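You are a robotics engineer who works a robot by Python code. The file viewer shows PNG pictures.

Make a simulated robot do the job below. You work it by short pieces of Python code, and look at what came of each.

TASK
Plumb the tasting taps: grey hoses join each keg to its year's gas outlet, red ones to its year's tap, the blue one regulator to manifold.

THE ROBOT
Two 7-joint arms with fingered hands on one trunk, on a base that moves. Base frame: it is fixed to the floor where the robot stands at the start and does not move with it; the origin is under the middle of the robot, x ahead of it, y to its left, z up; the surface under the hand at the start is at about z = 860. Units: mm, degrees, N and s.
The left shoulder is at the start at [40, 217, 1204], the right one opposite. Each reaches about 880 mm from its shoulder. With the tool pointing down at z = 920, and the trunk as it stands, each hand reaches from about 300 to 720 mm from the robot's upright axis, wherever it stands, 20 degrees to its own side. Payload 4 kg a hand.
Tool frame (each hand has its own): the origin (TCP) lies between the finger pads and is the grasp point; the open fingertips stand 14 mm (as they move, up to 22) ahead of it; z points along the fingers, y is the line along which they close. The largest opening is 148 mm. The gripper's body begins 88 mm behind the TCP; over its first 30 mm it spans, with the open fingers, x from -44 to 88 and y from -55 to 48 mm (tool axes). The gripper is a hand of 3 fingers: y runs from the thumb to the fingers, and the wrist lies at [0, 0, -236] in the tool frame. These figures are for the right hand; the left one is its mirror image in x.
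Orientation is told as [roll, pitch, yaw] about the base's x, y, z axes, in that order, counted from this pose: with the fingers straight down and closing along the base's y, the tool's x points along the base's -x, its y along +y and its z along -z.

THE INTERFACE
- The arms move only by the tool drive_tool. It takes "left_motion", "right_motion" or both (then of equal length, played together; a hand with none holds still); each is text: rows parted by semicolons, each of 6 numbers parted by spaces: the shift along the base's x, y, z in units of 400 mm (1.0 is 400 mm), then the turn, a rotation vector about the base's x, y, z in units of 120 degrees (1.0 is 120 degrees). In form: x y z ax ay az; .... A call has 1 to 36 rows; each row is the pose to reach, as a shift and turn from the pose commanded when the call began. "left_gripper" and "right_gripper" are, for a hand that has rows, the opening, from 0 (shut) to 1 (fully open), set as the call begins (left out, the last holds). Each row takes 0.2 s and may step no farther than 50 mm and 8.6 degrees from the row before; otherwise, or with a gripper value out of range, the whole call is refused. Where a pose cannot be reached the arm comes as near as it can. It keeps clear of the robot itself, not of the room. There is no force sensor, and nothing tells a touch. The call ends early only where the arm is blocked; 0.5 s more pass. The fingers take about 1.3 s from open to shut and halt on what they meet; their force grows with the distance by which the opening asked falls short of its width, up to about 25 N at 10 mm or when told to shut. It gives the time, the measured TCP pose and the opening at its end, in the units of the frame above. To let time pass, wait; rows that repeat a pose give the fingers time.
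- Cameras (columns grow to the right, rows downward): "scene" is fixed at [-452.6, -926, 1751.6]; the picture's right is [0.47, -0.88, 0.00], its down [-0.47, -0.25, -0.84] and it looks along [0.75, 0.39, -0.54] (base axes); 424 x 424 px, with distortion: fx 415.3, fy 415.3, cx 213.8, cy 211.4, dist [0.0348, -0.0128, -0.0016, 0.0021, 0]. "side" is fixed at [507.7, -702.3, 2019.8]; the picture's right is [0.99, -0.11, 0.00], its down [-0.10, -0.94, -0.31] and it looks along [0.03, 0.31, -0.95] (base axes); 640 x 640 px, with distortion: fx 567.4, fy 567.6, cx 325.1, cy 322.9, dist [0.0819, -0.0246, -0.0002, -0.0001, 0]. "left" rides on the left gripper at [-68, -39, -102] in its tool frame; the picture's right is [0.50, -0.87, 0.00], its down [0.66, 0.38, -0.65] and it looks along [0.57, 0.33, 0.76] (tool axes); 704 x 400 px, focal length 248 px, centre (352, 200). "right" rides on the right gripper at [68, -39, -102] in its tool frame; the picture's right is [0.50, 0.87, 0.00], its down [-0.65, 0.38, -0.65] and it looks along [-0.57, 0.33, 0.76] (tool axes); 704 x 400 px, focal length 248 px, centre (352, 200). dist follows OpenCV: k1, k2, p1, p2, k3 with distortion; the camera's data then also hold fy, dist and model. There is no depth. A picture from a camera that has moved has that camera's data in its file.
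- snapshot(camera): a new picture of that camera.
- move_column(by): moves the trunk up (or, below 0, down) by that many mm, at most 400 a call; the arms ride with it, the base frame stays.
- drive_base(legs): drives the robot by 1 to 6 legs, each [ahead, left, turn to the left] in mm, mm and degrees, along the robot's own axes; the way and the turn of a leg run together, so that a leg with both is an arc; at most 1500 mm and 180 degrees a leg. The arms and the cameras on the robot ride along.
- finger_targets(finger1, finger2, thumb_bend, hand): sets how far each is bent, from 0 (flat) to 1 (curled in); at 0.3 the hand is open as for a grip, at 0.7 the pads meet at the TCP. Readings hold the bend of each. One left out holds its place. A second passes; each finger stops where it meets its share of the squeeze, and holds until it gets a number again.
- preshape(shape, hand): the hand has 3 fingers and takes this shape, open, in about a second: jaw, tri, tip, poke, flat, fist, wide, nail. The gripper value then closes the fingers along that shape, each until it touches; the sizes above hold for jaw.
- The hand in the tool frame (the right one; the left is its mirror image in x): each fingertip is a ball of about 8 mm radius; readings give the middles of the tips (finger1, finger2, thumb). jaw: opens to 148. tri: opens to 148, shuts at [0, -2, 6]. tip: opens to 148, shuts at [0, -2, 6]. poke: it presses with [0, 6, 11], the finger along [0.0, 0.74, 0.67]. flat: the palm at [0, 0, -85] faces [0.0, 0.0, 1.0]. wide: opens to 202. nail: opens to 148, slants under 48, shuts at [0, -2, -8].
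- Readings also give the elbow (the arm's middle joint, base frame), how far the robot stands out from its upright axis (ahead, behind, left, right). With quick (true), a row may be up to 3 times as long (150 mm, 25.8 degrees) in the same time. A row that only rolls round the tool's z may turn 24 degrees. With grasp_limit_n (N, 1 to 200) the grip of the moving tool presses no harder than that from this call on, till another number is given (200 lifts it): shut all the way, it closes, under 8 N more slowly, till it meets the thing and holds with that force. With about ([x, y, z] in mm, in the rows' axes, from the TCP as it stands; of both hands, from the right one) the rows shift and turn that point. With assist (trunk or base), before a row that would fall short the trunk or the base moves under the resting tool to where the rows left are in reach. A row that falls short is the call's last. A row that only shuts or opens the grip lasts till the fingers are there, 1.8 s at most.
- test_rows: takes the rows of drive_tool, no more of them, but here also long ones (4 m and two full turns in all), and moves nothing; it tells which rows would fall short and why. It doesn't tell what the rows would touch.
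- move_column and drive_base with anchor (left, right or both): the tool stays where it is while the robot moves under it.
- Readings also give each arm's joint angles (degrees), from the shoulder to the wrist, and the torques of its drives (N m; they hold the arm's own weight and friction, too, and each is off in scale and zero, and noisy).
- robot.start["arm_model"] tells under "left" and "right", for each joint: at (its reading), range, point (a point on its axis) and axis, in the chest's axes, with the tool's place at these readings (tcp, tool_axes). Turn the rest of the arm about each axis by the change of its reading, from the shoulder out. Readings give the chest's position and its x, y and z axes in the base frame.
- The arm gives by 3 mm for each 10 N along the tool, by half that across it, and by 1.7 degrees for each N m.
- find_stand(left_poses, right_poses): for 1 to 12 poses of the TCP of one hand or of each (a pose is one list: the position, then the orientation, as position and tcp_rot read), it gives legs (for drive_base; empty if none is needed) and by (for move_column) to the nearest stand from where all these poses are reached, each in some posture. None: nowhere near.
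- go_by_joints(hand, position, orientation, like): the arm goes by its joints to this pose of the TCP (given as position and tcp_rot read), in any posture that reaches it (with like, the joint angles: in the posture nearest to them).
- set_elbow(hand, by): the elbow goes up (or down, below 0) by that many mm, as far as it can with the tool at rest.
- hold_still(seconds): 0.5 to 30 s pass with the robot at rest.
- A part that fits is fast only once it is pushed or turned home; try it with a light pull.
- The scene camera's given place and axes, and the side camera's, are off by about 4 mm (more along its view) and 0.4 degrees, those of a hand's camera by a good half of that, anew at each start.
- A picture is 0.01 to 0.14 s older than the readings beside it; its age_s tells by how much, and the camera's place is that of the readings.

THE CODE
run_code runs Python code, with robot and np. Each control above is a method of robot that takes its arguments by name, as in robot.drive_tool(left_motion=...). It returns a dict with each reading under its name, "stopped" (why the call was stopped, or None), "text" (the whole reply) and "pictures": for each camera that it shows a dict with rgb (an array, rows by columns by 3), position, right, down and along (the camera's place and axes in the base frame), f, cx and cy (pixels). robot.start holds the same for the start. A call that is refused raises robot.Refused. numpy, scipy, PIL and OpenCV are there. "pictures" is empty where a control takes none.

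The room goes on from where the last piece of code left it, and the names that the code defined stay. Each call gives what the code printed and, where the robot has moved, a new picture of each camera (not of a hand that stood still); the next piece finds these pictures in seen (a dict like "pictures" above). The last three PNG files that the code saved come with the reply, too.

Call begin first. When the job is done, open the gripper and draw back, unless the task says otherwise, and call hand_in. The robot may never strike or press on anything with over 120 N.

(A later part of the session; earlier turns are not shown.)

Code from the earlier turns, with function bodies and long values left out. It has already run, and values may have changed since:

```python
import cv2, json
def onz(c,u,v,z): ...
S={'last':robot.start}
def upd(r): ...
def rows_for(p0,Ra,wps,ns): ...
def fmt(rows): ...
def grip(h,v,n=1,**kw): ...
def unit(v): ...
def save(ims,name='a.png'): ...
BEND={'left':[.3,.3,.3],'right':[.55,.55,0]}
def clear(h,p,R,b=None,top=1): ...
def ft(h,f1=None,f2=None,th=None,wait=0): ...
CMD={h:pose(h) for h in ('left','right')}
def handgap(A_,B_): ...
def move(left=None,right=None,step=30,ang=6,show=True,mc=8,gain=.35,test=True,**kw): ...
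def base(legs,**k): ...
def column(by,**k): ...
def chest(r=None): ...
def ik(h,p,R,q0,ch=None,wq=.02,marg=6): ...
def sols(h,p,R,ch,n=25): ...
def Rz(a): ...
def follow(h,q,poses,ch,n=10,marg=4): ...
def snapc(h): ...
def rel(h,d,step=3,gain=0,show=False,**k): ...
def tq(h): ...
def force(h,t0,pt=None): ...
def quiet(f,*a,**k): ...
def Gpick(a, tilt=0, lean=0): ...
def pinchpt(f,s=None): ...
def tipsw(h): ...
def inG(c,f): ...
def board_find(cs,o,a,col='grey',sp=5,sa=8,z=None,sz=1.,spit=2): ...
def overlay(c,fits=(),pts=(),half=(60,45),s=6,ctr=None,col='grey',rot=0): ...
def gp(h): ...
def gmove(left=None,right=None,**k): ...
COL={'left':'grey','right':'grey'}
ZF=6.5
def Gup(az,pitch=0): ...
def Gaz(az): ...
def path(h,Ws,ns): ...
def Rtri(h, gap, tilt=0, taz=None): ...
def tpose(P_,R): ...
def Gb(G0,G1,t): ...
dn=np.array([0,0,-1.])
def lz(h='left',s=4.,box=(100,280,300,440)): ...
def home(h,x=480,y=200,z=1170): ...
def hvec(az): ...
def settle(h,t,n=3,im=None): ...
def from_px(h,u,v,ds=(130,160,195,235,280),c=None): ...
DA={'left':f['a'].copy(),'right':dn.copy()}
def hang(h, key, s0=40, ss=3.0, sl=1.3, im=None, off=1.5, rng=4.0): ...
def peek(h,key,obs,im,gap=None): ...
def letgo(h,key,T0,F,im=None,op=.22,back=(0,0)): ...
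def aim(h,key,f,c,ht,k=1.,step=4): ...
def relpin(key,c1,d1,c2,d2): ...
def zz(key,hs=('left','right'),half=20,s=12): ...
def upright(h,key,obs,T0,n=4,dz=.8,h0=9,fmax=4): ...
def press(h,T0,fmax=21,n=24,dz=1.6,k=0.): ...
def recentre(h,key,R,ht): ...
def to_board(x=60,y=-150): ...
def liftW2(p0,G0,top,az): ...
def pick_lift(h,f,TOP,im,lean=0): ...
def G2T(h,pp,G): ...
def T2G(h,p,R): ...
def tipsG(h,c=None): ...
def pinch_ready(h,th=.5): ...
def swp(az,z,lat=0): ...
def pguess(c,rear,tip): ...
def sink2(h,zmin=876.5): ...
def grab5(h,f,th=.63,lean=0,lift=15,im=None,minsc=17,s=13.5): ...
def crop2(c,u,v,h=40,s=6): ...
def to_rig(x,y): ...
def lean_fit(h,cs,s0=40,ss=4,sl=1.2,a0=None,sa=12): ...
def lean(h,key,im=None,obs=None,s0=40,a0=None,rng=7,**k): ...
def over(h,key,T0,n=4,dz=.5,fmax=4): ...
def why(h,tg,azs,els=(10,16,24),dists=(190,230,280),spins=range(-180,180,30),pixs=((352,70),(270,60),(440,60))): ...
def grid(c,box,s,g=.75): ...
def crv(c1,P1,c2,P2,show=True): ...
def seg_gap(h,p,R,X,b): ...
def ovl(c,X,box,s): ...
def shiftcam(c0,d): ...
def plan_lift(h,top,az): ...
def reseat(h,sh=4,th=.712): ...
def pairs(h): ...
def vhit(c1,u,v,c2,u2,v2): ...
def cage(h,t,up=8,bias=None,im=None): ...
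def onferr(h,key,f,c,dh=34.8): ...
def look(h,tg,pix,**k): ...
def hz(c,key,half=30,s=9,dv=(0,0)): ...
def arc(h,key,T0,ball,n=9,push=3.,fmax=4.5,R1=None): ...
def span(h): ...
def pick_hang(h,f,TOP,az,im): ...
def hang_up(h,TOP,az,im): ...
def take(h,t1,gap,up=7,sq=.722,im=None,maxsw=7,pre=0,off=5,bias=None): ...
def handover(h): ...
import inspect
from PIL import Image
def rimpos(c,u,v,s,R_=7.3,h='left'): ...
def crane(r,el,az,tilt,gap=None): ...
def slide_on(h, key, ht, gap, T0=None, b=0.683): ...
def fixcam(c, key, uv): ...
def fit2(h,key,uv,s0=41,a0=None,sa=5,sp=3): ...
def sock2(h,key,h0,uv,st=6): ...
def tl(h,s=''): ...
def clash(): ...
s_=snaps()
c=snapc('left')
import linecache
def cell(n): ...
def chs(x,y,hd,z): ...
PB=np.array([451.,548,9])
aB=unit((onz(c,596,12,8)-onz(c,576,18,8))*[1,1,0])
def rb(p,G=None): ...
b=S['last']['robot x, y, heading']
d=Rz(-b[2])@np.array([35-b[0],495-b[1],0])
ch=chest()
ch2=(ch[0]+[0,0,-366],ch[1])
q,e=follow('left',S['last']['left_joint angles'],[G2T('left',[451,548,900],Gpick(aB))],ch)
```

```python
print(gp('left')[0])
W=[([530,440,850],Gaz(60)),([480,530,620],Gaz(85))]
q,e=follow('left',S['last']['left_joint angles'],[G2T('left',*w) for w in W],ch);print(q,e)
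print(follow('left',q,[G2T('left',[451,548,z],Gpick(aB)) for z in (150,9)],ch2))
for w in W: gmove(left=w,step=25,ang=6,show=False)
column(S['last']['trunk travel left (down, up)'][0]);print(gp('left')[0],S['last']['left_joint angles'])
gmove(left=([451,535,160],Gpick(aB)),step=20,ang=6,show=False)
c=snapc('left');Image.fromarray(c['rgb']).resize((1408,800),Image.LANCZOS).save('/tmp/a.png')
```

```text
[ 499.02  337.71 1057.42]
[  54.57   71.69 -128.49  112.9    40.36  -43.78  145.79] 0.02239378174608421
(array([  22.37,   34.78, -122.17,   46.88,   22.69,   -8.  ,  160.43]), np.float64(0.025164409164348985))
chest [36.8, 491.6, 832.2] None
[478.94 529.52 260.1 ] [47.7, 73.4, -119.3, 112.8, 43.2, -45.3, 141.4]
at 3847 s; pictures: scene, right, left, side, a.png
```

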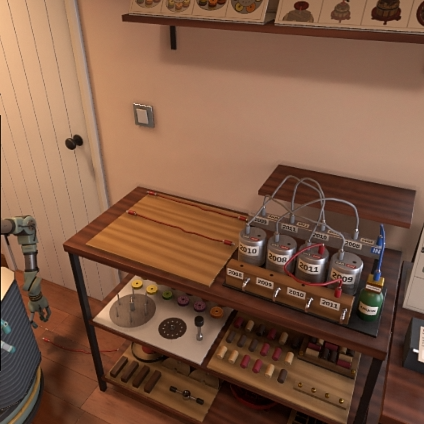

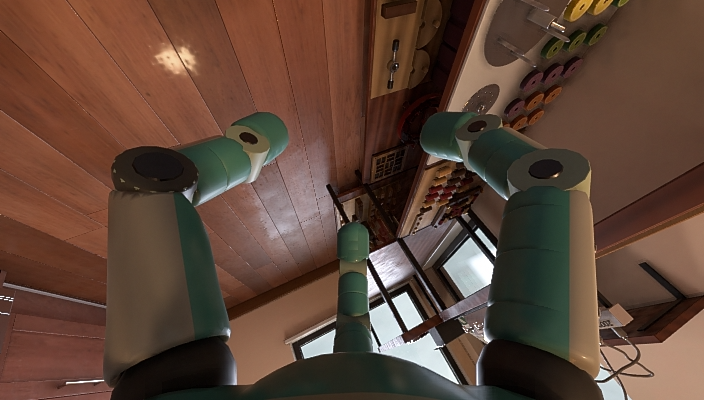

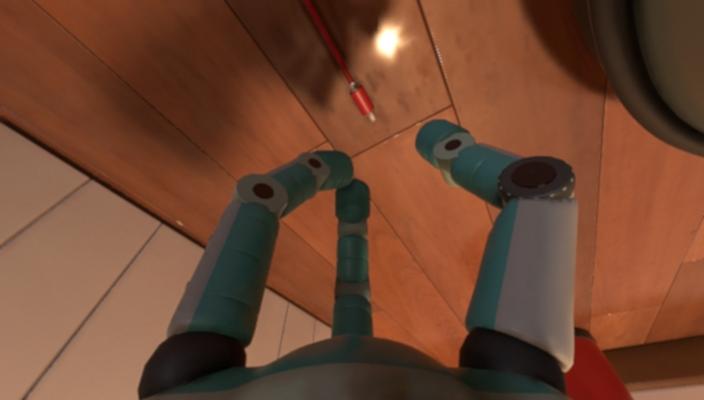

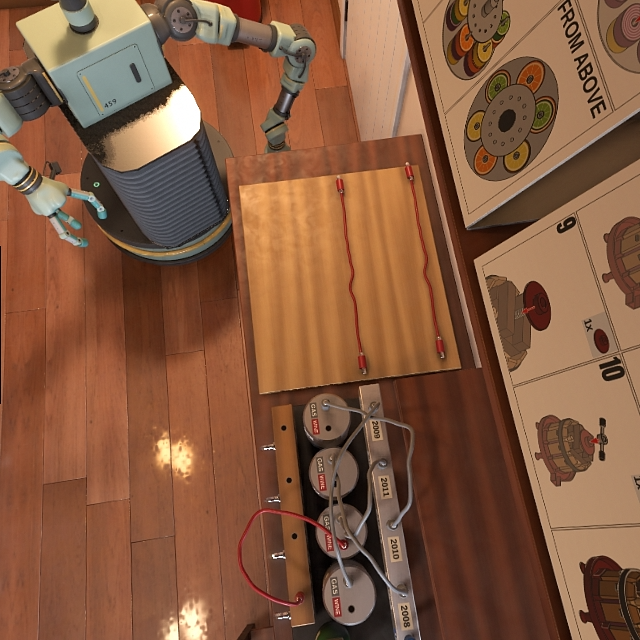

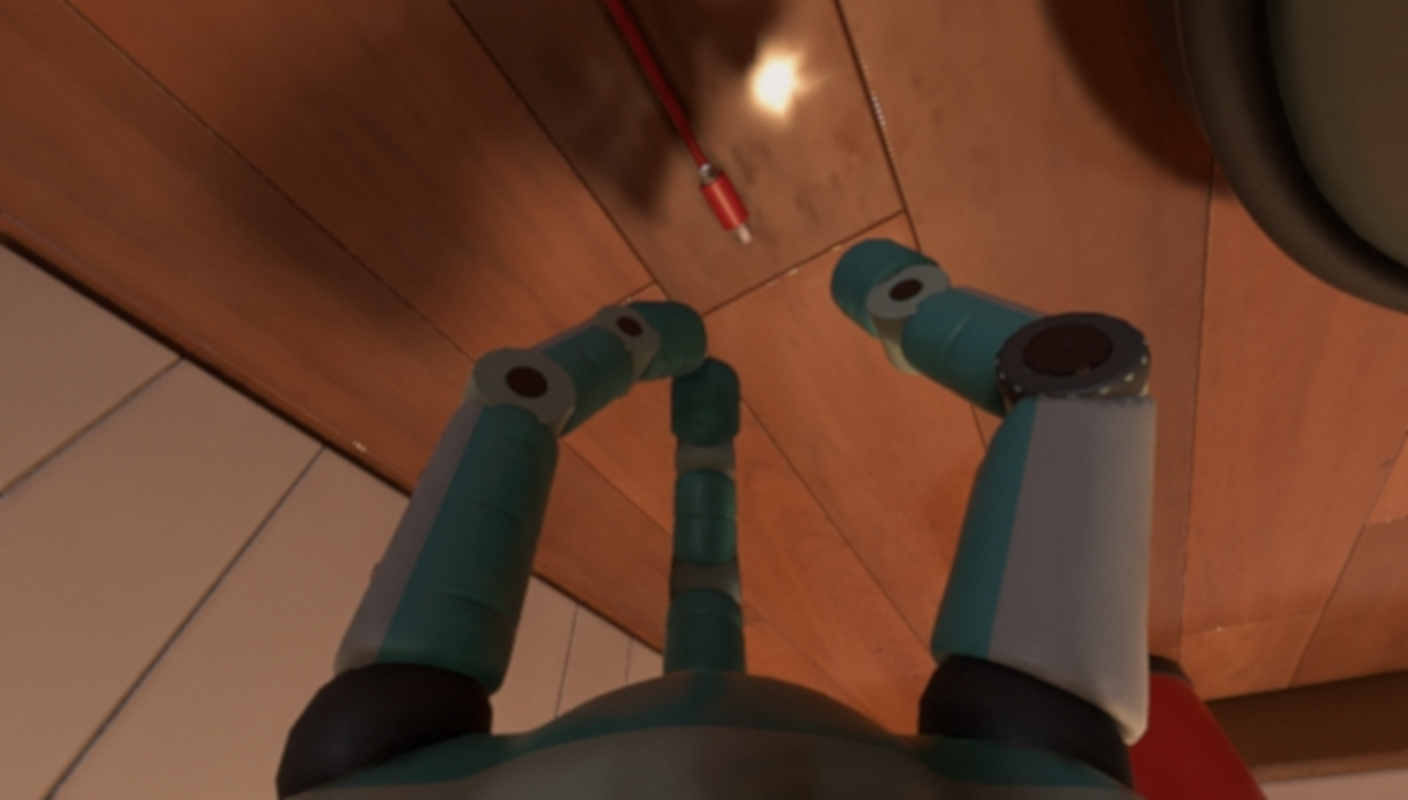

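```python
m=onz(c,362,102,ZF);a=unit((onz(c,372,119,ZF)-onz(c,353,87,ZF))*[1,1,0]);COL['left']='red'
f=board_find([c],m+13*a,a,'red',sp=5,sa=8,z=ZF,sz=1);print(f['o'],f['a'],f['sc'])
gmove(left=(np.r_[pinchpt(f,13.5)[:2],40],Gpick(f['a'])),step=15,ang=5,show=False)
c=snapc('left');f=board_find([c],f['o'],f['a'],'red',sp=4,sa=6,z=ZF,sz=1.5);print(f['o'],f['a'],f['sc'])
save(overlay(c,[f],half=(60,50),s=5,col='red'),'/tmp/a.png');print(S['last']['left_joint angles'])
```

```text
[456.48 561.54   6.72] [-0.06  1.    0.03] 34.09964034975454
[457.63 561.92   6.09] [-0.06  1.    0.02] 33.45510795893609
[20.7, 42.5, -109.3, 58.1, 34.1, -16.4, 144.1]
at 3849 s; pictures: scene, left, side, a.png
```

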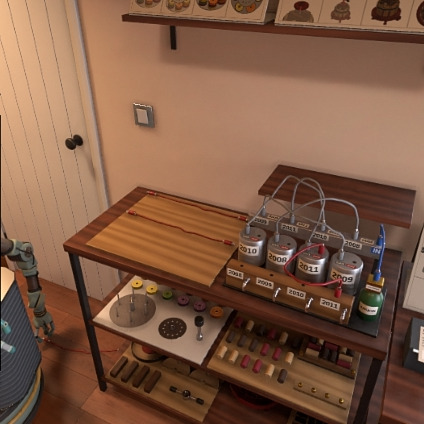

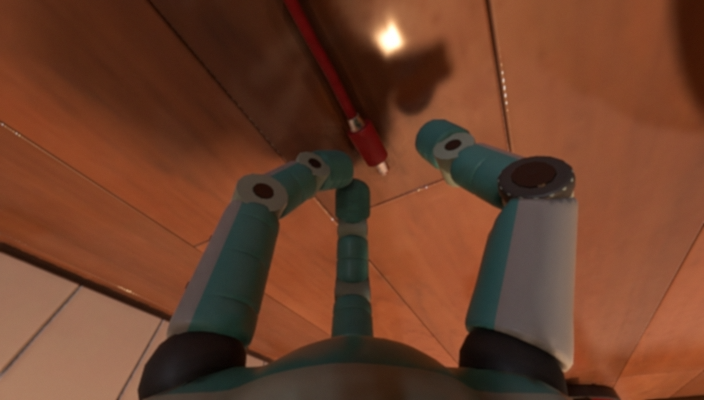

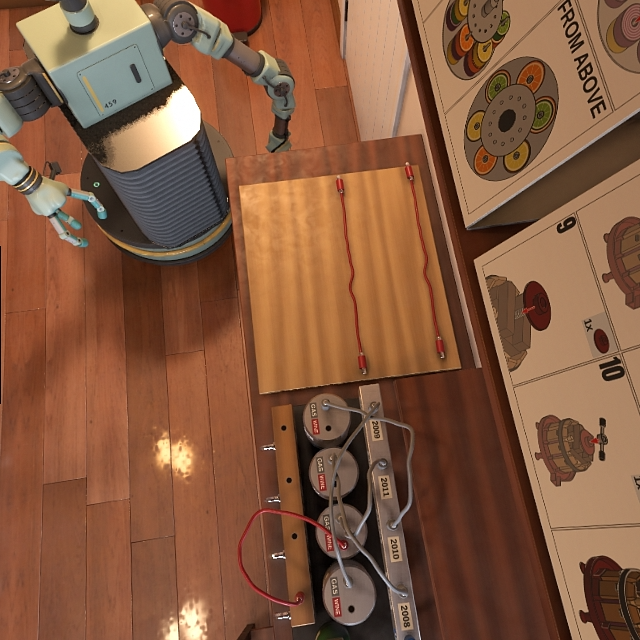

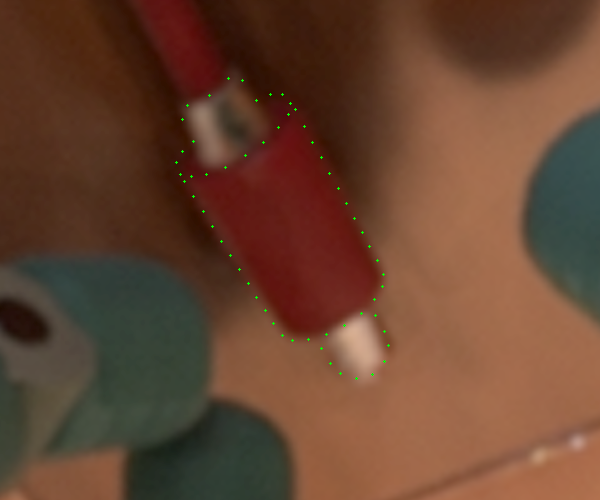

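```python
def sinkz(h,z0):
    zf=lambda:tipsw(h)[:2,2].mean()
    quiet(rel,h,[0,0,-(zf()-z0-5.8)]);T0=tq(h);zs=[zf()];Fs=[]
    for i in range(16):
        quiet(rel,h,[0,0,-.6]);z=zf();F=force(h,T0);zs.append(z);Fs.append(F[2])
        if z<z0+.3 or (z<z0+3.6 and len(zs)>2 and zs[-3]-z<.35 and F[2]>1.) or F[2]>3.5: break
    if F[2]>1.5: quiet(rel,h,[0,0,.6])
    print('  sink',np.round(zs,1),np.round(Fs,1))
h='left';im=[]
quiet(gmove,left=(np.r_[pinchpt(f,13.5)[:2],ZF+24],Gpick(f['a'])),mc=None,step=8,ang=4)
c=snapc(h);f=board_find([c],f['o'],f['a'],'red',sp=2,sa=4,z=ZF);print(*inG(c,f),f['sc'])
pp,G=T2G(h,c['tp'],c['tR']);ey=c['tR'][:,1]*[1,1,0];d=pinchpt(f,13.5)-pp+ey*2.5;quiet(rel,h,[d[0],d[1],0]);sinkz(h,ZF);im.append(lz(h,3))
ft(h,None,None,.645);tl(h,' shut');quiet(rel,h,[0,0,15],step=3.5);tl(h,' lift');im.append(lz(h,3));save(im,'/tmp/a.png')
```

```text
[ 0.25 14.37 24.29] [-0.    1.   -0.02] 32.67069946592842
  sink [12.4 12.  12.1 10.4  9.4  8.3  8.2] [ 0.3 -0.6  1.4 -0.9 -0.   6.5]
[[-7, 3, 6], [7, 5, 6], [0, -44, 5]]
 shut [[-6.8, 3.1, 5.3], [6.8, 3.5, 6.8], [-0.1, -30.5, 10.2]] span 33.8
 lift [[-8.0, 1.1, 5.1], [6.7, 2.9, 6.6], [0.4, -24.6, 9.8]] span 26.6
[[-8, 1, 5], [7, 3, 7], [0, -25, 10]]
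at 3859 s; pictures: scene, left, side, a.png
```

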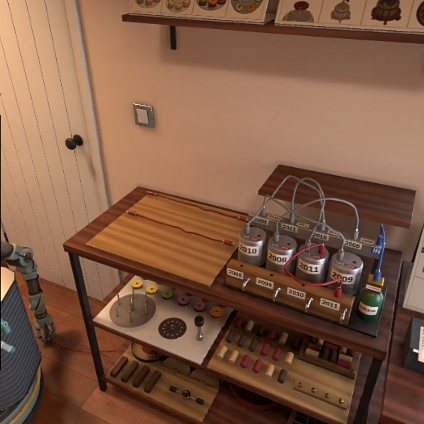

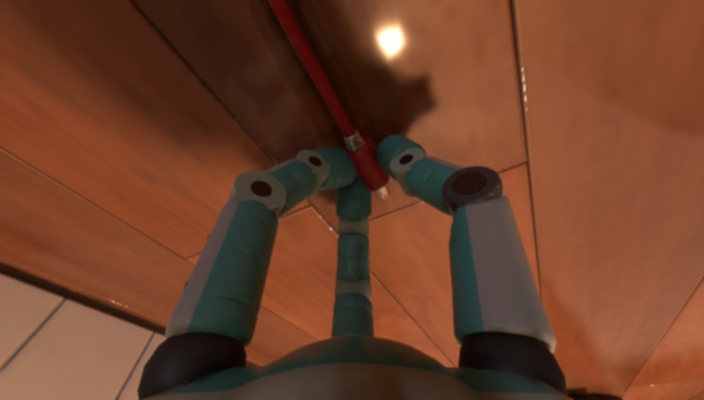

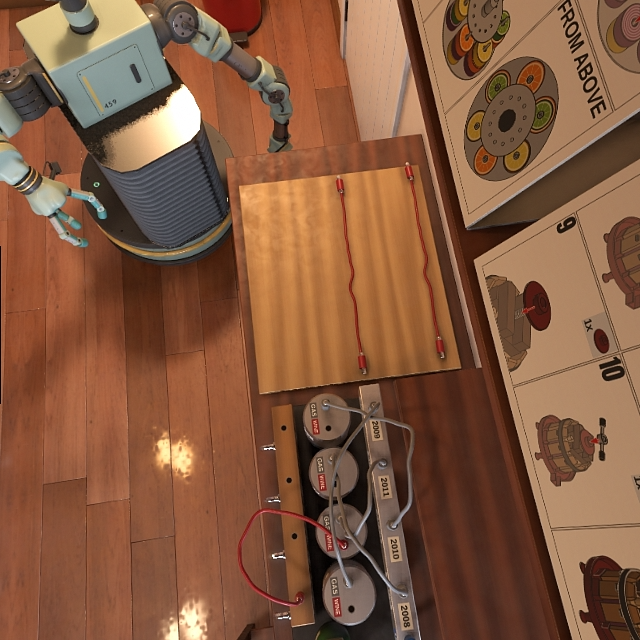

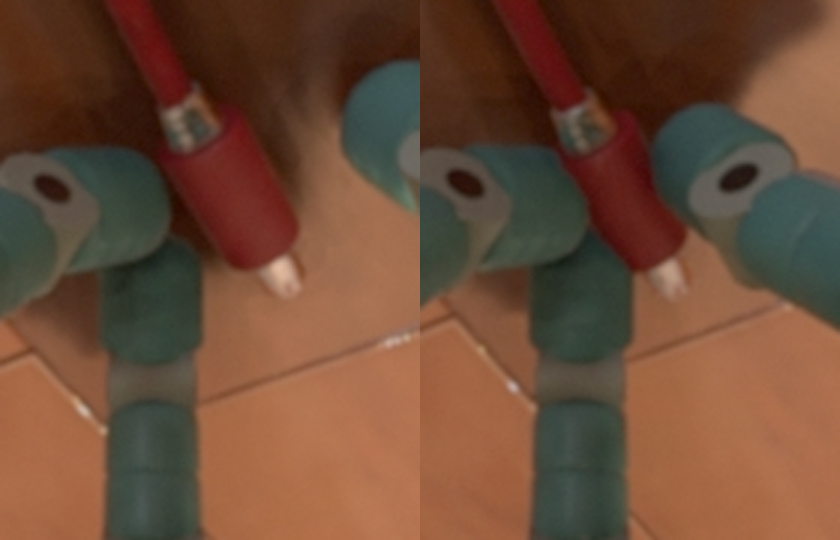

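```python
quiet(rel,h,[0,0,-12],step=3);ft(h,None,None,.55);quiet(rel,h,[0,0,8]);tl(h,'open')
c=snapc(h);f=board_find([c],f['o'],f['a'],'red',sp=2,sa=4,z=ZF+.5,sz=1);print(*inG(c,f),f['sc'],f['o'])
pp,G=T2G(h,c['tp'],c['tR']);d=pinchpt(f,13.5)-pp+ey*2.5;quiet(rel,h,[d[0],d[1],0])
T0=tq(h);quiet(rel,h,[0,0,-(tipsw(h)[:2,2].mean()-11)])
for i in range(8):
    z=tipsw(h)[:2,2].mean();F=force(h,T0);print(round(z,1),F.round(1),end='; ')
    if z<8.9 or F[2]>2: break
    quiet(rel,h,[0,0,-.5])
im=[lz(h,3)];ft(h,None,None,.60);tl(h);ft(h,None,None,.645);tl(h,' shut');quiet(rel,h,[0,0,15],step=3.5);tl(h,' lift');im.append(lz(h,3));save(im,'/tmp/a.png')
```

```text
open [[-6.1, 4.2, 6.5], [7.6, 4.9, 6.2], [1.0, -35.1, 6.2]] span 39.7
[-1.52 11.83 11.5 ] [-0.1   0.99 -0.02] 30.489871676557705 [461.34 562.01   7.1 ]
10.3 [-0.4  0.2  2.3]; [[-6, 4, 6], [8, 5, 6], [1, -35, 6]]
 [[-6.1, 4.2, 6.5], [7.9, 4.5, 6.0], [-0.3, -25.4, 6.0]] span 29.8
 shut [[-6.1, 4.2, 6.5], [7.1, 5.4, 4.9], [-0.5, -22.1, 8.1]] span 26.9
 lift [[-6.1, 4.2, 6.5], [7.5, 4.1, 4.6], [-0.5, -22.1, 8.1]] span 26.2
[[-6, 4, 6], [8, 4, 5], [0, -22, 8]]
at 3868 s; pictures: scene, left, side, a.png
```

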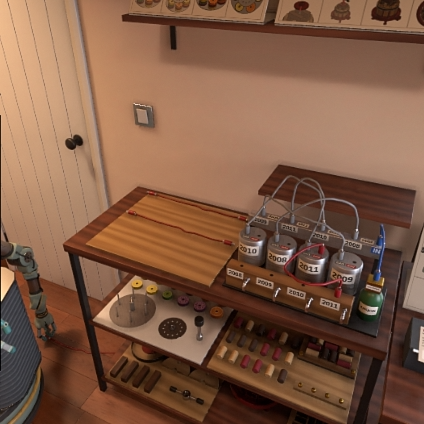

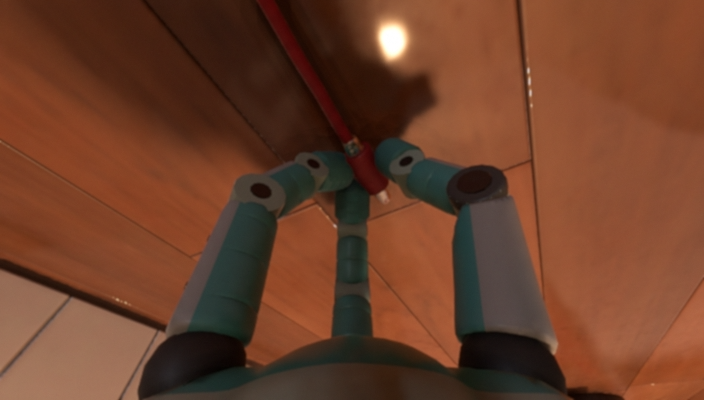

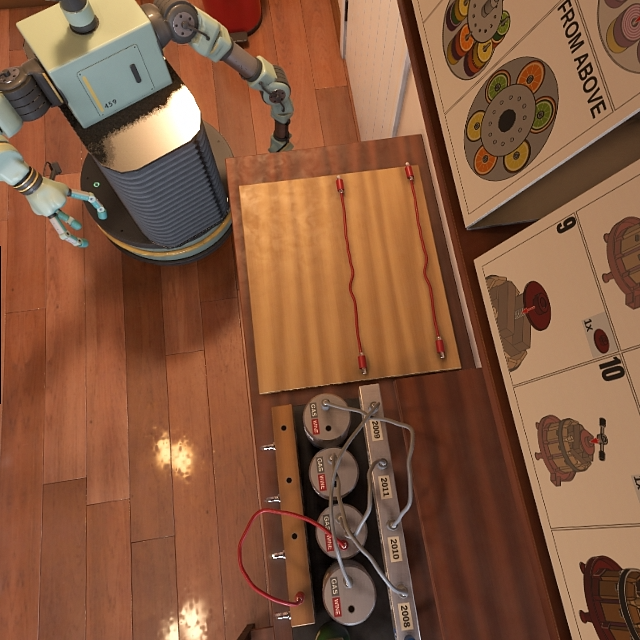

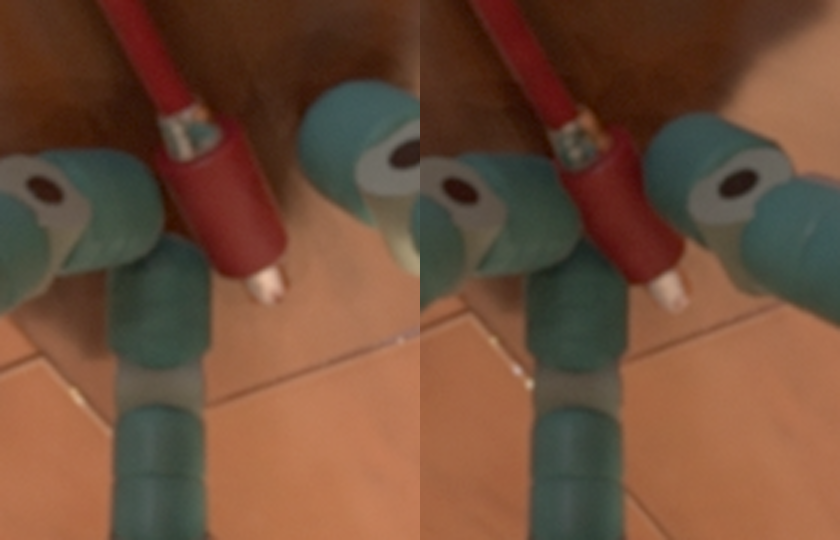

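```python
p0,G0=gp('left');G1=Gup(-12)
W=[([490,520,170],Gb(G0,G1,.35)),([580,480,330],Gb(G0,G1,.75)),([655,450,500],G1)]
ch=chest();q=S['last']['left_joint angles']
for w in W: q,e=follow('left',q,[G2T('left',*w)],ch);print(np.round(q),round(e,1))
ch2=(ch[0]+[0,0,362],ch[1])
W2=[([660,440,1100],Gup(-15)),([640,430,1365],Gup(-22))]
for w in W2: q,e=follow('left',q,[G2T('left',*w)],ch2);print(np.round(q),round(e,1))
for hd in (-45,-30,-15,0): q,e=ik('left',*G2T('left',*W2[-1]),q,chs(36,493,hd,1194),wq=.05);print(hd,np.round(q),round(e,1))
p,R=CMD['left'];print(robot.test_rows(left_motion=fmt(rows_for(p,R,[G2T('left',*w) for w in W],[10,10,10])))['text'].split('\n')[0])
```

```text
[  34.   44. -114.   93.   51.  -95.  155.] 0.0
[  45.   43. -126.  104.   80. -160.  168.] 10.9
[  21.   66.  -87.  120.   26. -159.  105.] 32.7
[  15.   80.  -52.  140.   17. -146.   70.] 61.2
[ 100.   -2.   36.  140.   18. -156.  -92.] 83.2
-45 [  85.  -17.   29.  138.   19. -141.  -84.] 14.4
-30 [  70.  -17.   10.  132.   29. -135.  -62.] 0.0
-15 [  67.  -17.   -7.  121.   31. -123.  -50.] 0.0
0 [  69.  -17.  -23.  109.   33. -108.  -40.] 0.0
every row is in reach
at 3868 s; pictures: scene, side
```

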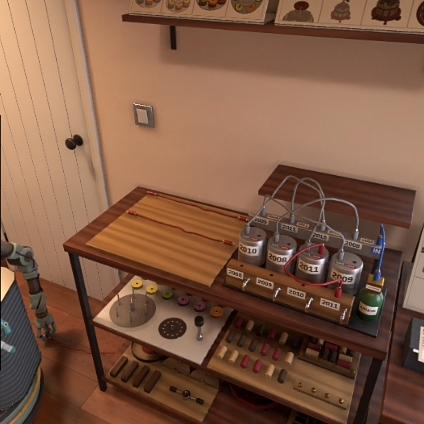

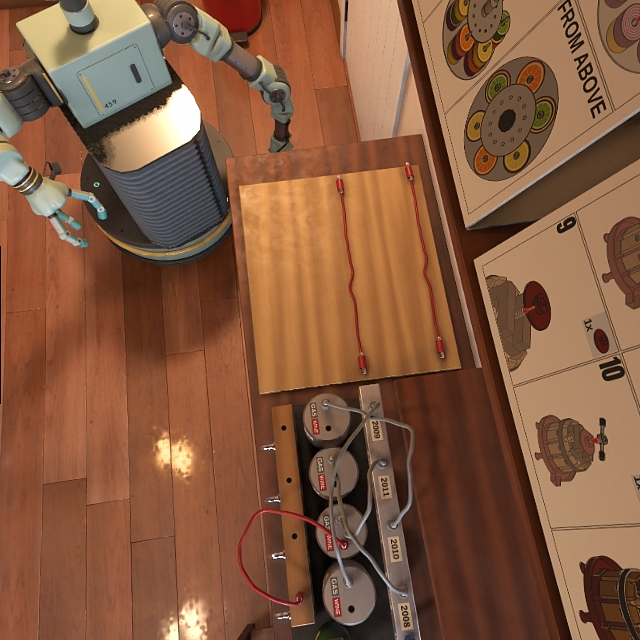

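```python
for az,P3 in ((-60,[560,300,520]),(-45,[590,310,520]),(-70,[560,300,520])):
    G1=Gup(az);P3=np.array(P3,float)
    W=[([485,490,170],Gb(G0,G1,.35)),([530,390,340],Gb(G0,G1,.75)),(P3,G1)]
    q=S['last']['left_joint angles'];es=[]
    for w in W: q,e=follow('left',q,[G2T('left',*w)],ch);es.append(round(e,1))
    print(az,np.round(q),es)
    W2=[([540,230,1120],Gup(az-5)),([480,130,1365],Gup(az-15))];es=[]
    for w in W2: q,e=follow('left',q,[G2T('left',*w)],ch2);es.append(round(e,1))
    print('   ',np.round(q),es,clear('left',*G2T('left',*W2[-1])))
```

```text
-60 [  65.   62. -143.  123.  -22. -120.   85.] [np.float64(0.1), np.float64(0.0), np.float64(0.1)]
    [ 162.   50. -141.  135.   38.  -57.   37.] [np.float64(45.3), np.float64(23.3)] (208.1, 'upper', 'f3_1')
-45 [  66.   56. -143.  124.   12. -147.  103.] [np.float64(0.1), np.float64(0.0), np.float64(0.1)]
    [ 162.   35. -140.  136.   55.  -80.   54.] [np.float64(61.9), np.float64(39.6)] (212.1, 'upper', 'f3_1')
-70 [  66.   68. -143.  119.  -42. -101.   81.] [np.float64(0.1), np.float64(0.0), np.float64(0.0)]
    [ 161.   57. -140.  131.   31.  -38.   25.] [np.float64(24.1), np.float64(11.3)] (205.4, 'upper', 'f3_1')
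at 3868 s; pictures: none, as the robot has not moved
```

```python
G1=Gup(-68);W=[([485,490,170],Gb(G0,G1,.35)),([530,390,340],Gb(G0,G1,.75)),([555,295,450],G1)]
path('left',W,[11,12,9]);tl('left');path('left',[([555,290,520],G1)],[8]);tl('left')
im=[cv2.resize(snapc('left')['rgb'][0:300,200:520],None,fx=1.5,fy=1.5)]
assert 24<span('left')<30
column(362);tl('left')
save(im,'/tmp/a.png')
```

```text
[[-6.9, 3.8, 4.5], [7.5, 4.1, 4.6], [-0.5, -22.1, 8.1]] span 26.1
 [[-6.9, 3.8, 4.5], [7.5, 4.1, 4.6], [-0.5, -22.1, 8.1]] span 26.1
chest [38.6, 490.0, 1189.2] None
 [[-6.9, 3.8, 4.5], [7.5, 4.1, 4.6], [-0.5, -22.1, 8.1]] span 26.1
at 3883 s; pictures: scene, right, left, side, a.png
```

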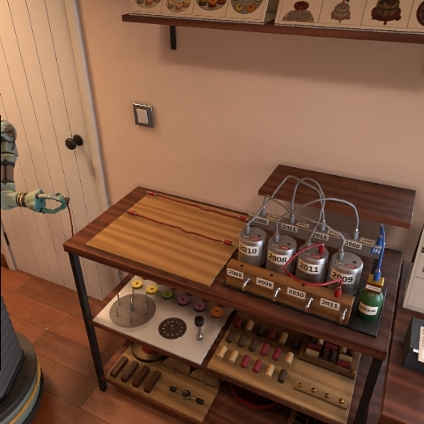

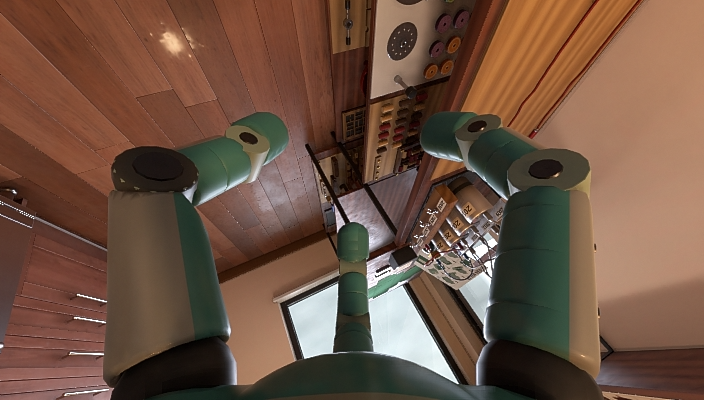

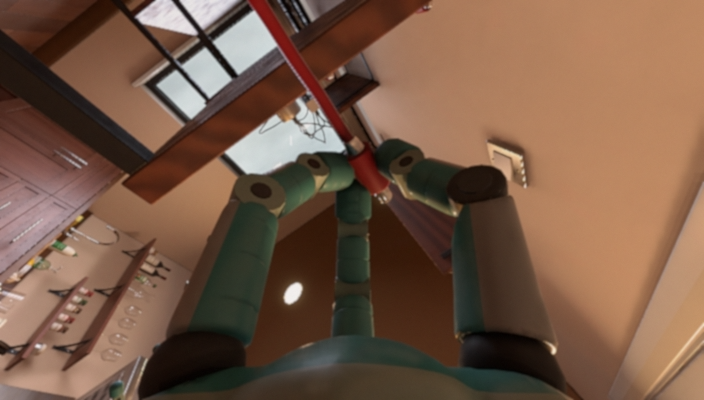

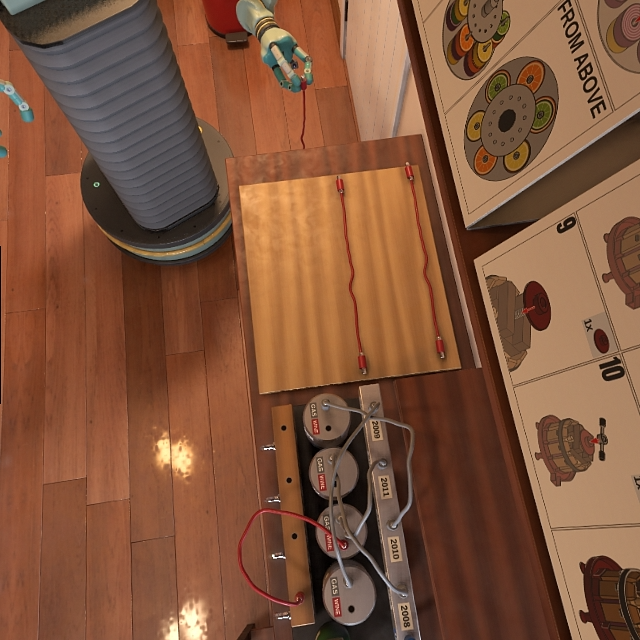

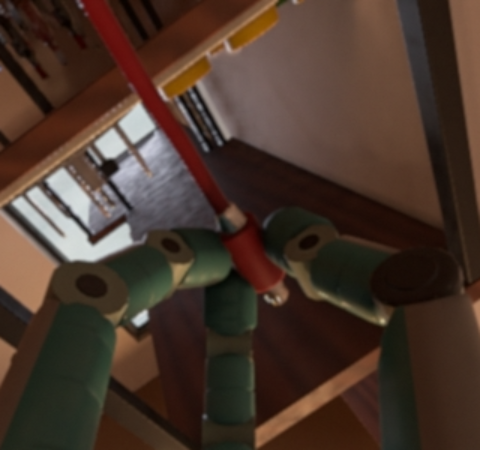

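```python
b=S['last']['robot x, y, heading'];base([[0,0,-b[2]]]);tl('left');print(gp('left')[0],S['last']['left_joint angles'])
W=[([640,640,1120],Gup(-15)),([615,470,1365],Gup(-25))]
q=S['last']['left_joint angles']
for w in W: q,e=follow('left',q,[G2T('left',*w)],chest());print(np.round(q),round(e,1),handgap(G2T('left',*w),CMD['right']))
p,R=CMD['left'];t=robot.test_rows(left_motion=fmt(rows_for(p,R,[G2T('left',*w) for w in W],[17,17])))['text'].split('\n')[0];print(t)
assert 'every' in t
path('left',W,[17,17]);tl('left');print(S['last']['left_joint angles'])
```

```text
base [36.2, 492.4, 0.3] None
 [[-6.9, 3.8, 4.5], [7.5, 4.1, 4.6], [-0.5, -22.1, 8.1]] span 26.1
[461.47 852.87 881.01] [54.0, 71.3, -125.3, 121.6, -44.3, -94.7, 73.1]
[  92.   46. -108.  130.    9.  -83.   38.] 0.0 328.2196996114528
[122.  25. -94. 117.  50. -77.  26.] 0.0 251.16045917202956
every row is in reach
 [[-6.9, 3.8, 4.5], [6.6, 2.5, 4.9], [-0.5, -22.1, 8.1]] span 25.2
[118.7, 25.7, -88.6, 118.7, 51.5, -80.1, 23.4]
at 3897 s; pictures: scene, right, left, side
```

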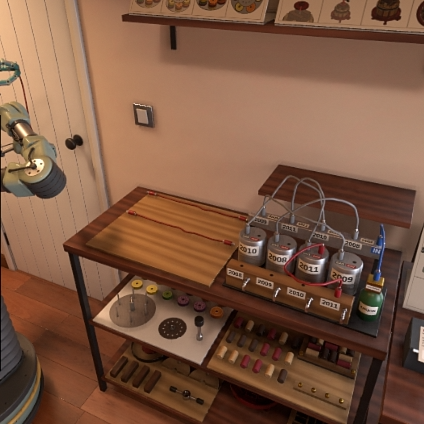

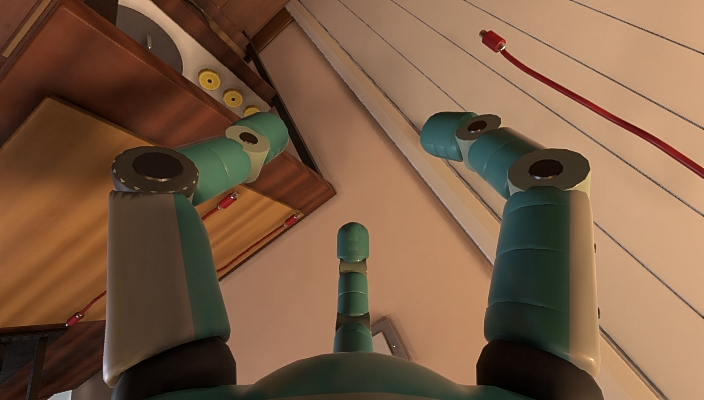

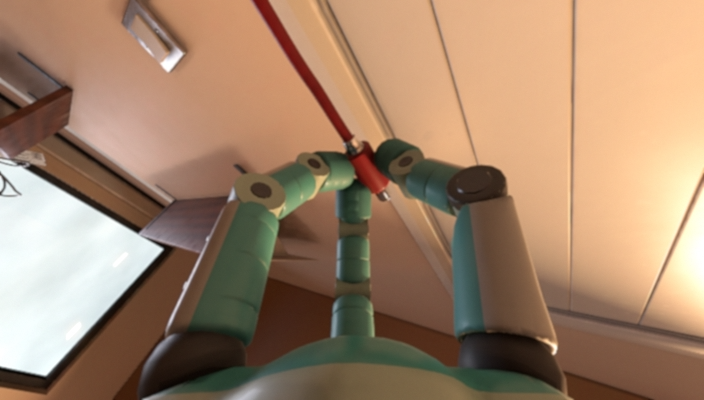

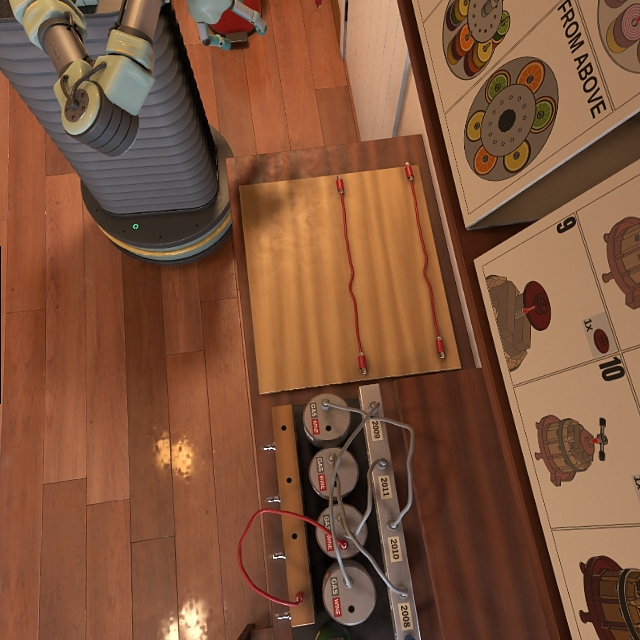

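```python
b=S['last']['robot x, y, heading'];base([[5-b[0],-150-b[1],-b[2]]]);tl('left');print(gp('left')[0],S['last']['robot x, y, heading'])
gmove(left=([545,-175,1365],Gup(-25)),step=8,show=False)
quiet(rel,'left',[0,0,-58],step=6);upd(robot.hold_still(seconds=2))
o='right';COL[o]='red';DA[o]=dn.copy();tg=np.array([558,-175,963.])
move(right=tpose([480,-330,1080],Rtri('right',65,32)),step=20,show=False)
move(right=tpose(tg-hvec(65)*60+[0,0,8],Rtri(o,65,32)),step=15,show=False,mc=3)
im=[cv2.resize(snapc('right')['rgb'][0:300,250:570],None,fx=1.5,fy=1.5)]
quiet(rel,'left',[0,0,58],step=2);upd(robot.hold_still(seconds=2));im.append(cv2.resize(snapc('right')['rgb'][0:300,250:570],None,fx=1.5,fy=1.5));tl('left')
save(im,'/tmp/a.png')
```

```text
base [5.3, -150.2, 0.4] None
 [[-6.9, 3.8, 4.5], [6.6, 2.5, 4.9], [-0.5, -22.1, 8.1]] span 25.2
[ 590.55 -174.11 1364.42] [5.3, -150.2, 0.4]
 [[-6.9, 3.8, 4.5], [6.6, 2.5, 4.9], [-0.5, -22.1, 8.1]] span 25.2
at 3923 s; pictures: scene, right, left, side, a.png
```

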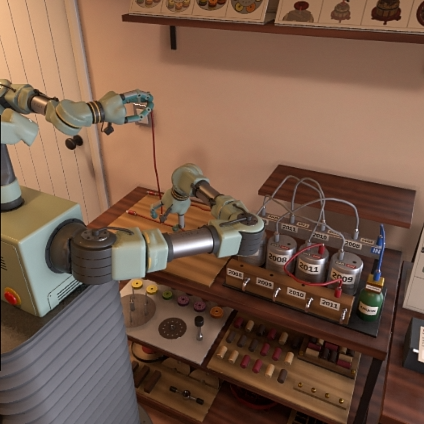

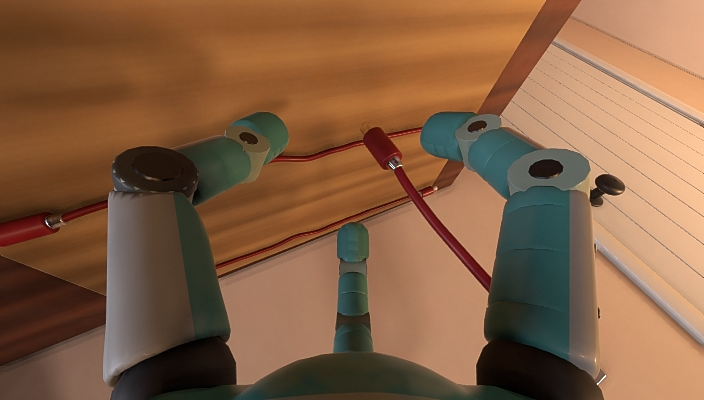

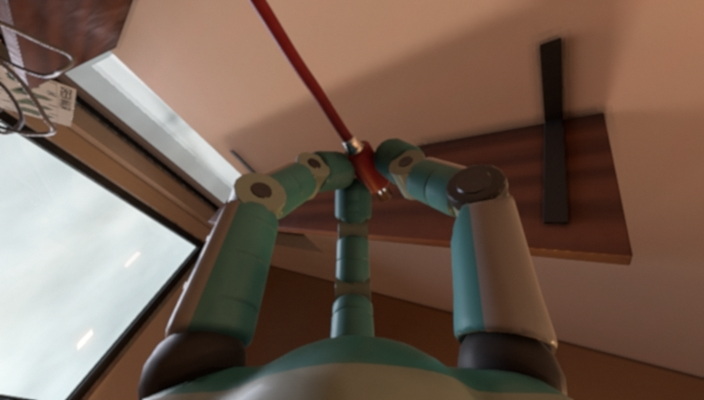

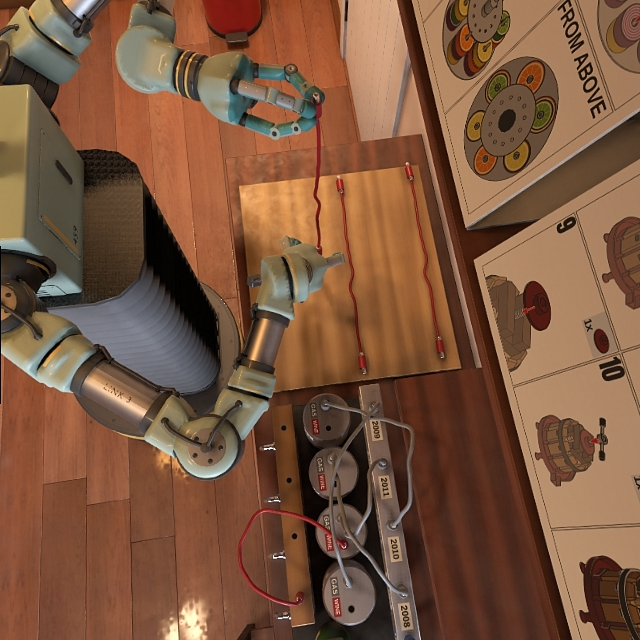

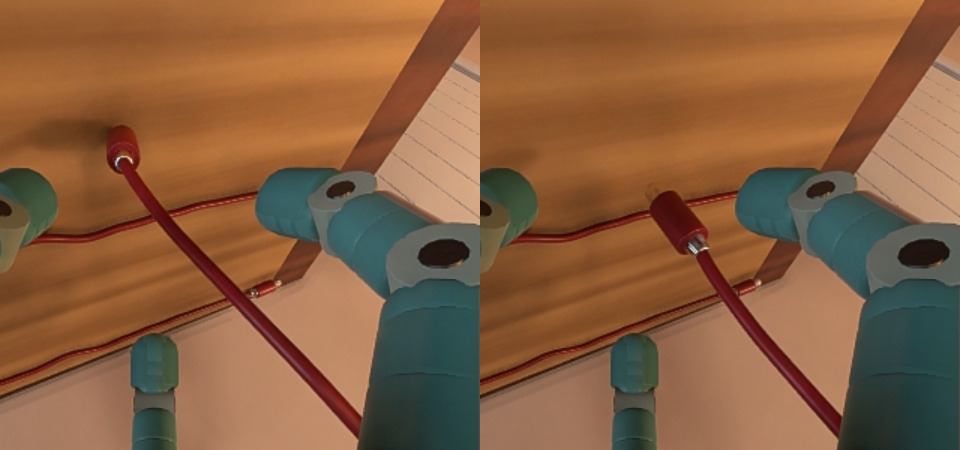

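```python
im=[];t1,c=from_px('right',397,167,ds=(150,175,200));t1,sw=settle('right',t1,2)
ok=take('right',t1,65,im=im,up=6,off=4.5)
def tips(h): return np.round(S['last'][h+'_fingertips'],1).tolist()
print(tips('right'))
ft('right',None,None,.69);print(pairs('right'),tips('right'))
ft('right',.735,.735,None);print(pairs('right'),tips('right'))
ft('right',None,None,.705);print(pairs('right'),tips('right'))
im.append(lz('right',s=2.6,box=(100,260,290,420)));save(im,'/tmp/a.png')
```

```text
from_px [ 551.7 -184.9  958.8] sc 38 D 174
  top [ 551.3 -185.3  959.2] tool [ 0.5 34.  41.2] a [-0.01 -0.01 -1.  ] sc 38 t 3922.8
  top [ 553.5 -183.5  958.9] tool [-0.7 36.  42.8] a [-0.11 -0.1  -0.99] sc 38 t 3923.3
  top [ 552.6 -188.4  960.7] tool [-5.5 -4.1  8.1] a [-0.09 -0.03 -1.  ] sc 39 t 3924.9
  top [ 551.2 -189.4  960.6] tool [-4.7 -5.8  7.6] a [-0.09 -0.02 -1.  ] sc 40 t 3925.4
  top [ 550.8 -189.6  961. ] tool [-4.4 -5.9  7.1] a [-0.08 -0.02 -1.  ] sc 39 t 3925.9
  swing [1.8 1.1 0.4]
  trim [-3.2 -6.3  2.1]
[[10, 6, 7], [-28, 15, 6], [0, -10, 6]]
  chuck pairs [18.0, 12.2, 14.8]
[[8, 2, 5], [-9, 5, 7], [0, -6, 6]]
[[8.5, 2.4, 4.6], [-9.2, 5.0, 6.7], [0.2, -6.4, 6.2]]
[17.2, 15.0, 17.1] [[8.5, 2.4, 4.6], [-8.4, 5.1, 6.1], [-0.1, -9.8, 6.2]]
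[17.2, 15.0, 17.1] [[8.5, 2.4, 4.6], [-8.4, 5.1, 6.1], [-0.1, -9.8, 6.2]]
[17.2, 15.0, 17.1] [[8.5, 2.4, 4.6], [-8.4, 5.1, 6.1], [-0.1, -9.8, 6.2]]
[[8, 2, 5], [-8, 5, 6], [0, -10, 6]]
at 3933 s; pictures: scene, right, left, side, a.png
```

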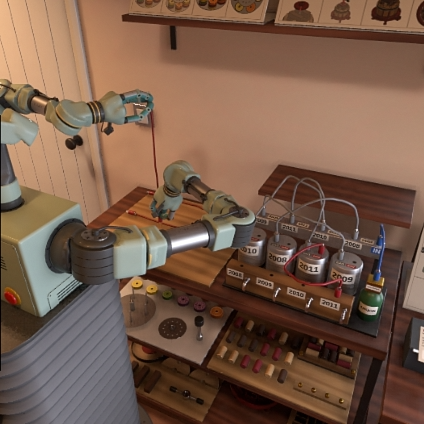

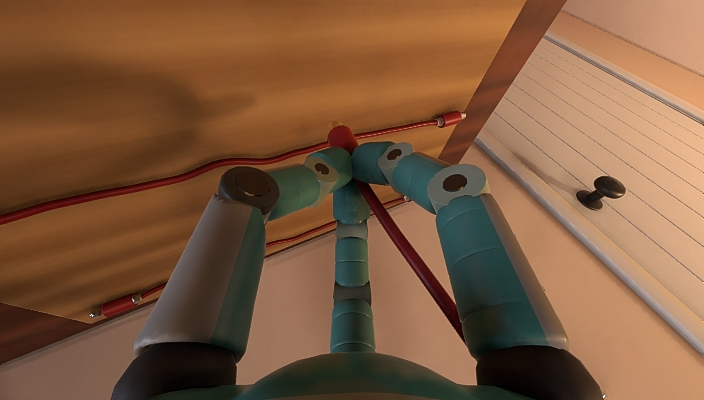

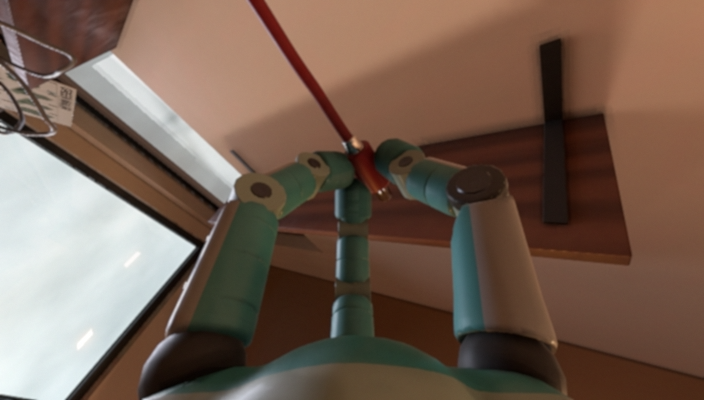

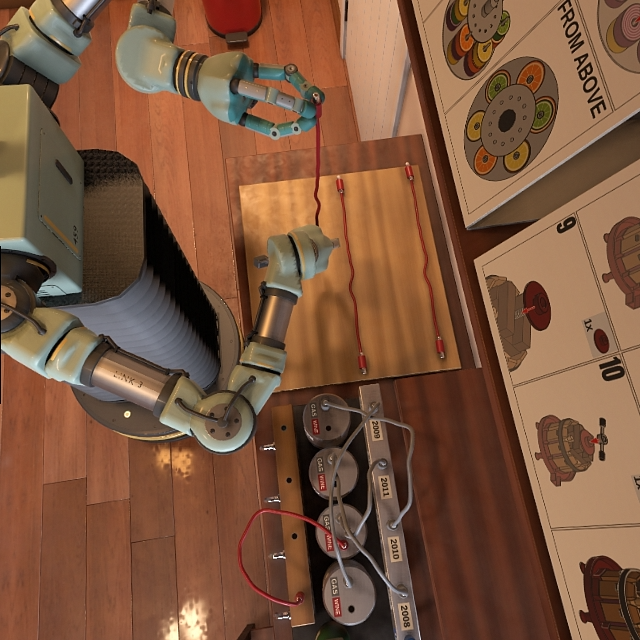

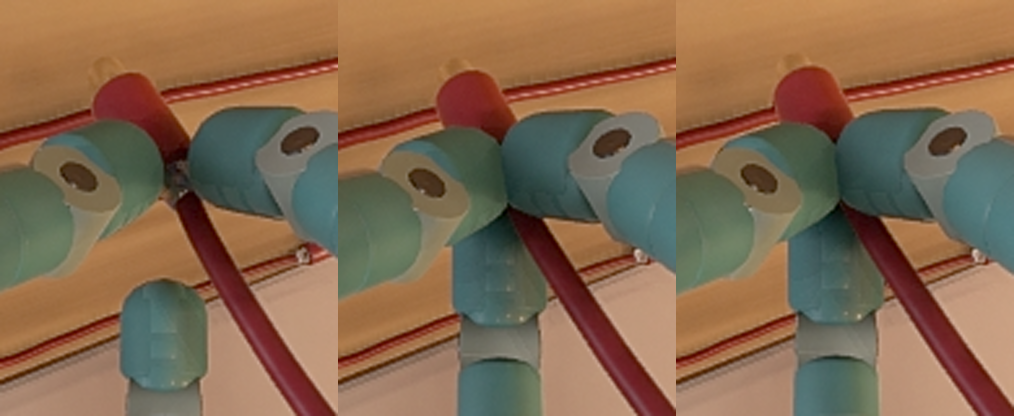

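```python
h='right'
ft(h,.675,.675,.662);quiet(rel,h,hvec(65)*8,step=1.5);im=[lz(h,s=2.6,box=(100,260,290,420))]
ft(h,.722,.722,None);print(pairs(h),tips(h));im.append(lz(h,s=2.6,box=(100,260,290,420)))
ft(h,None,None,.695);print(pairs(h),tips(h));im.append(lz(h,s=2.6,box=(100,260,290,420)));save(im,'/tmp/a.png')
```

```text
[[12, 7, 6], [-11, 8, 6], [0, -15, 6]]
[18.3, 21.4, 20.7] [[9.5, 3.0, 6.4], [-8.8, 2.3, 5.8], [0.3, -16.3, 5.3]]
[[10, 3, 6], [-9, 2, 6], [0, -16, 5]]
[18.3, 16.8, 15.7] [[9.5, 3.0, 6.4], [-8.8, 2.3, 5.8], [-0.1, -10.8, 6.3]]
[[10, 3, 6], [-9, 2, 6], [0, -11, 6]]
at 3939 s; pictures: scene, right, left, side, a.png
```

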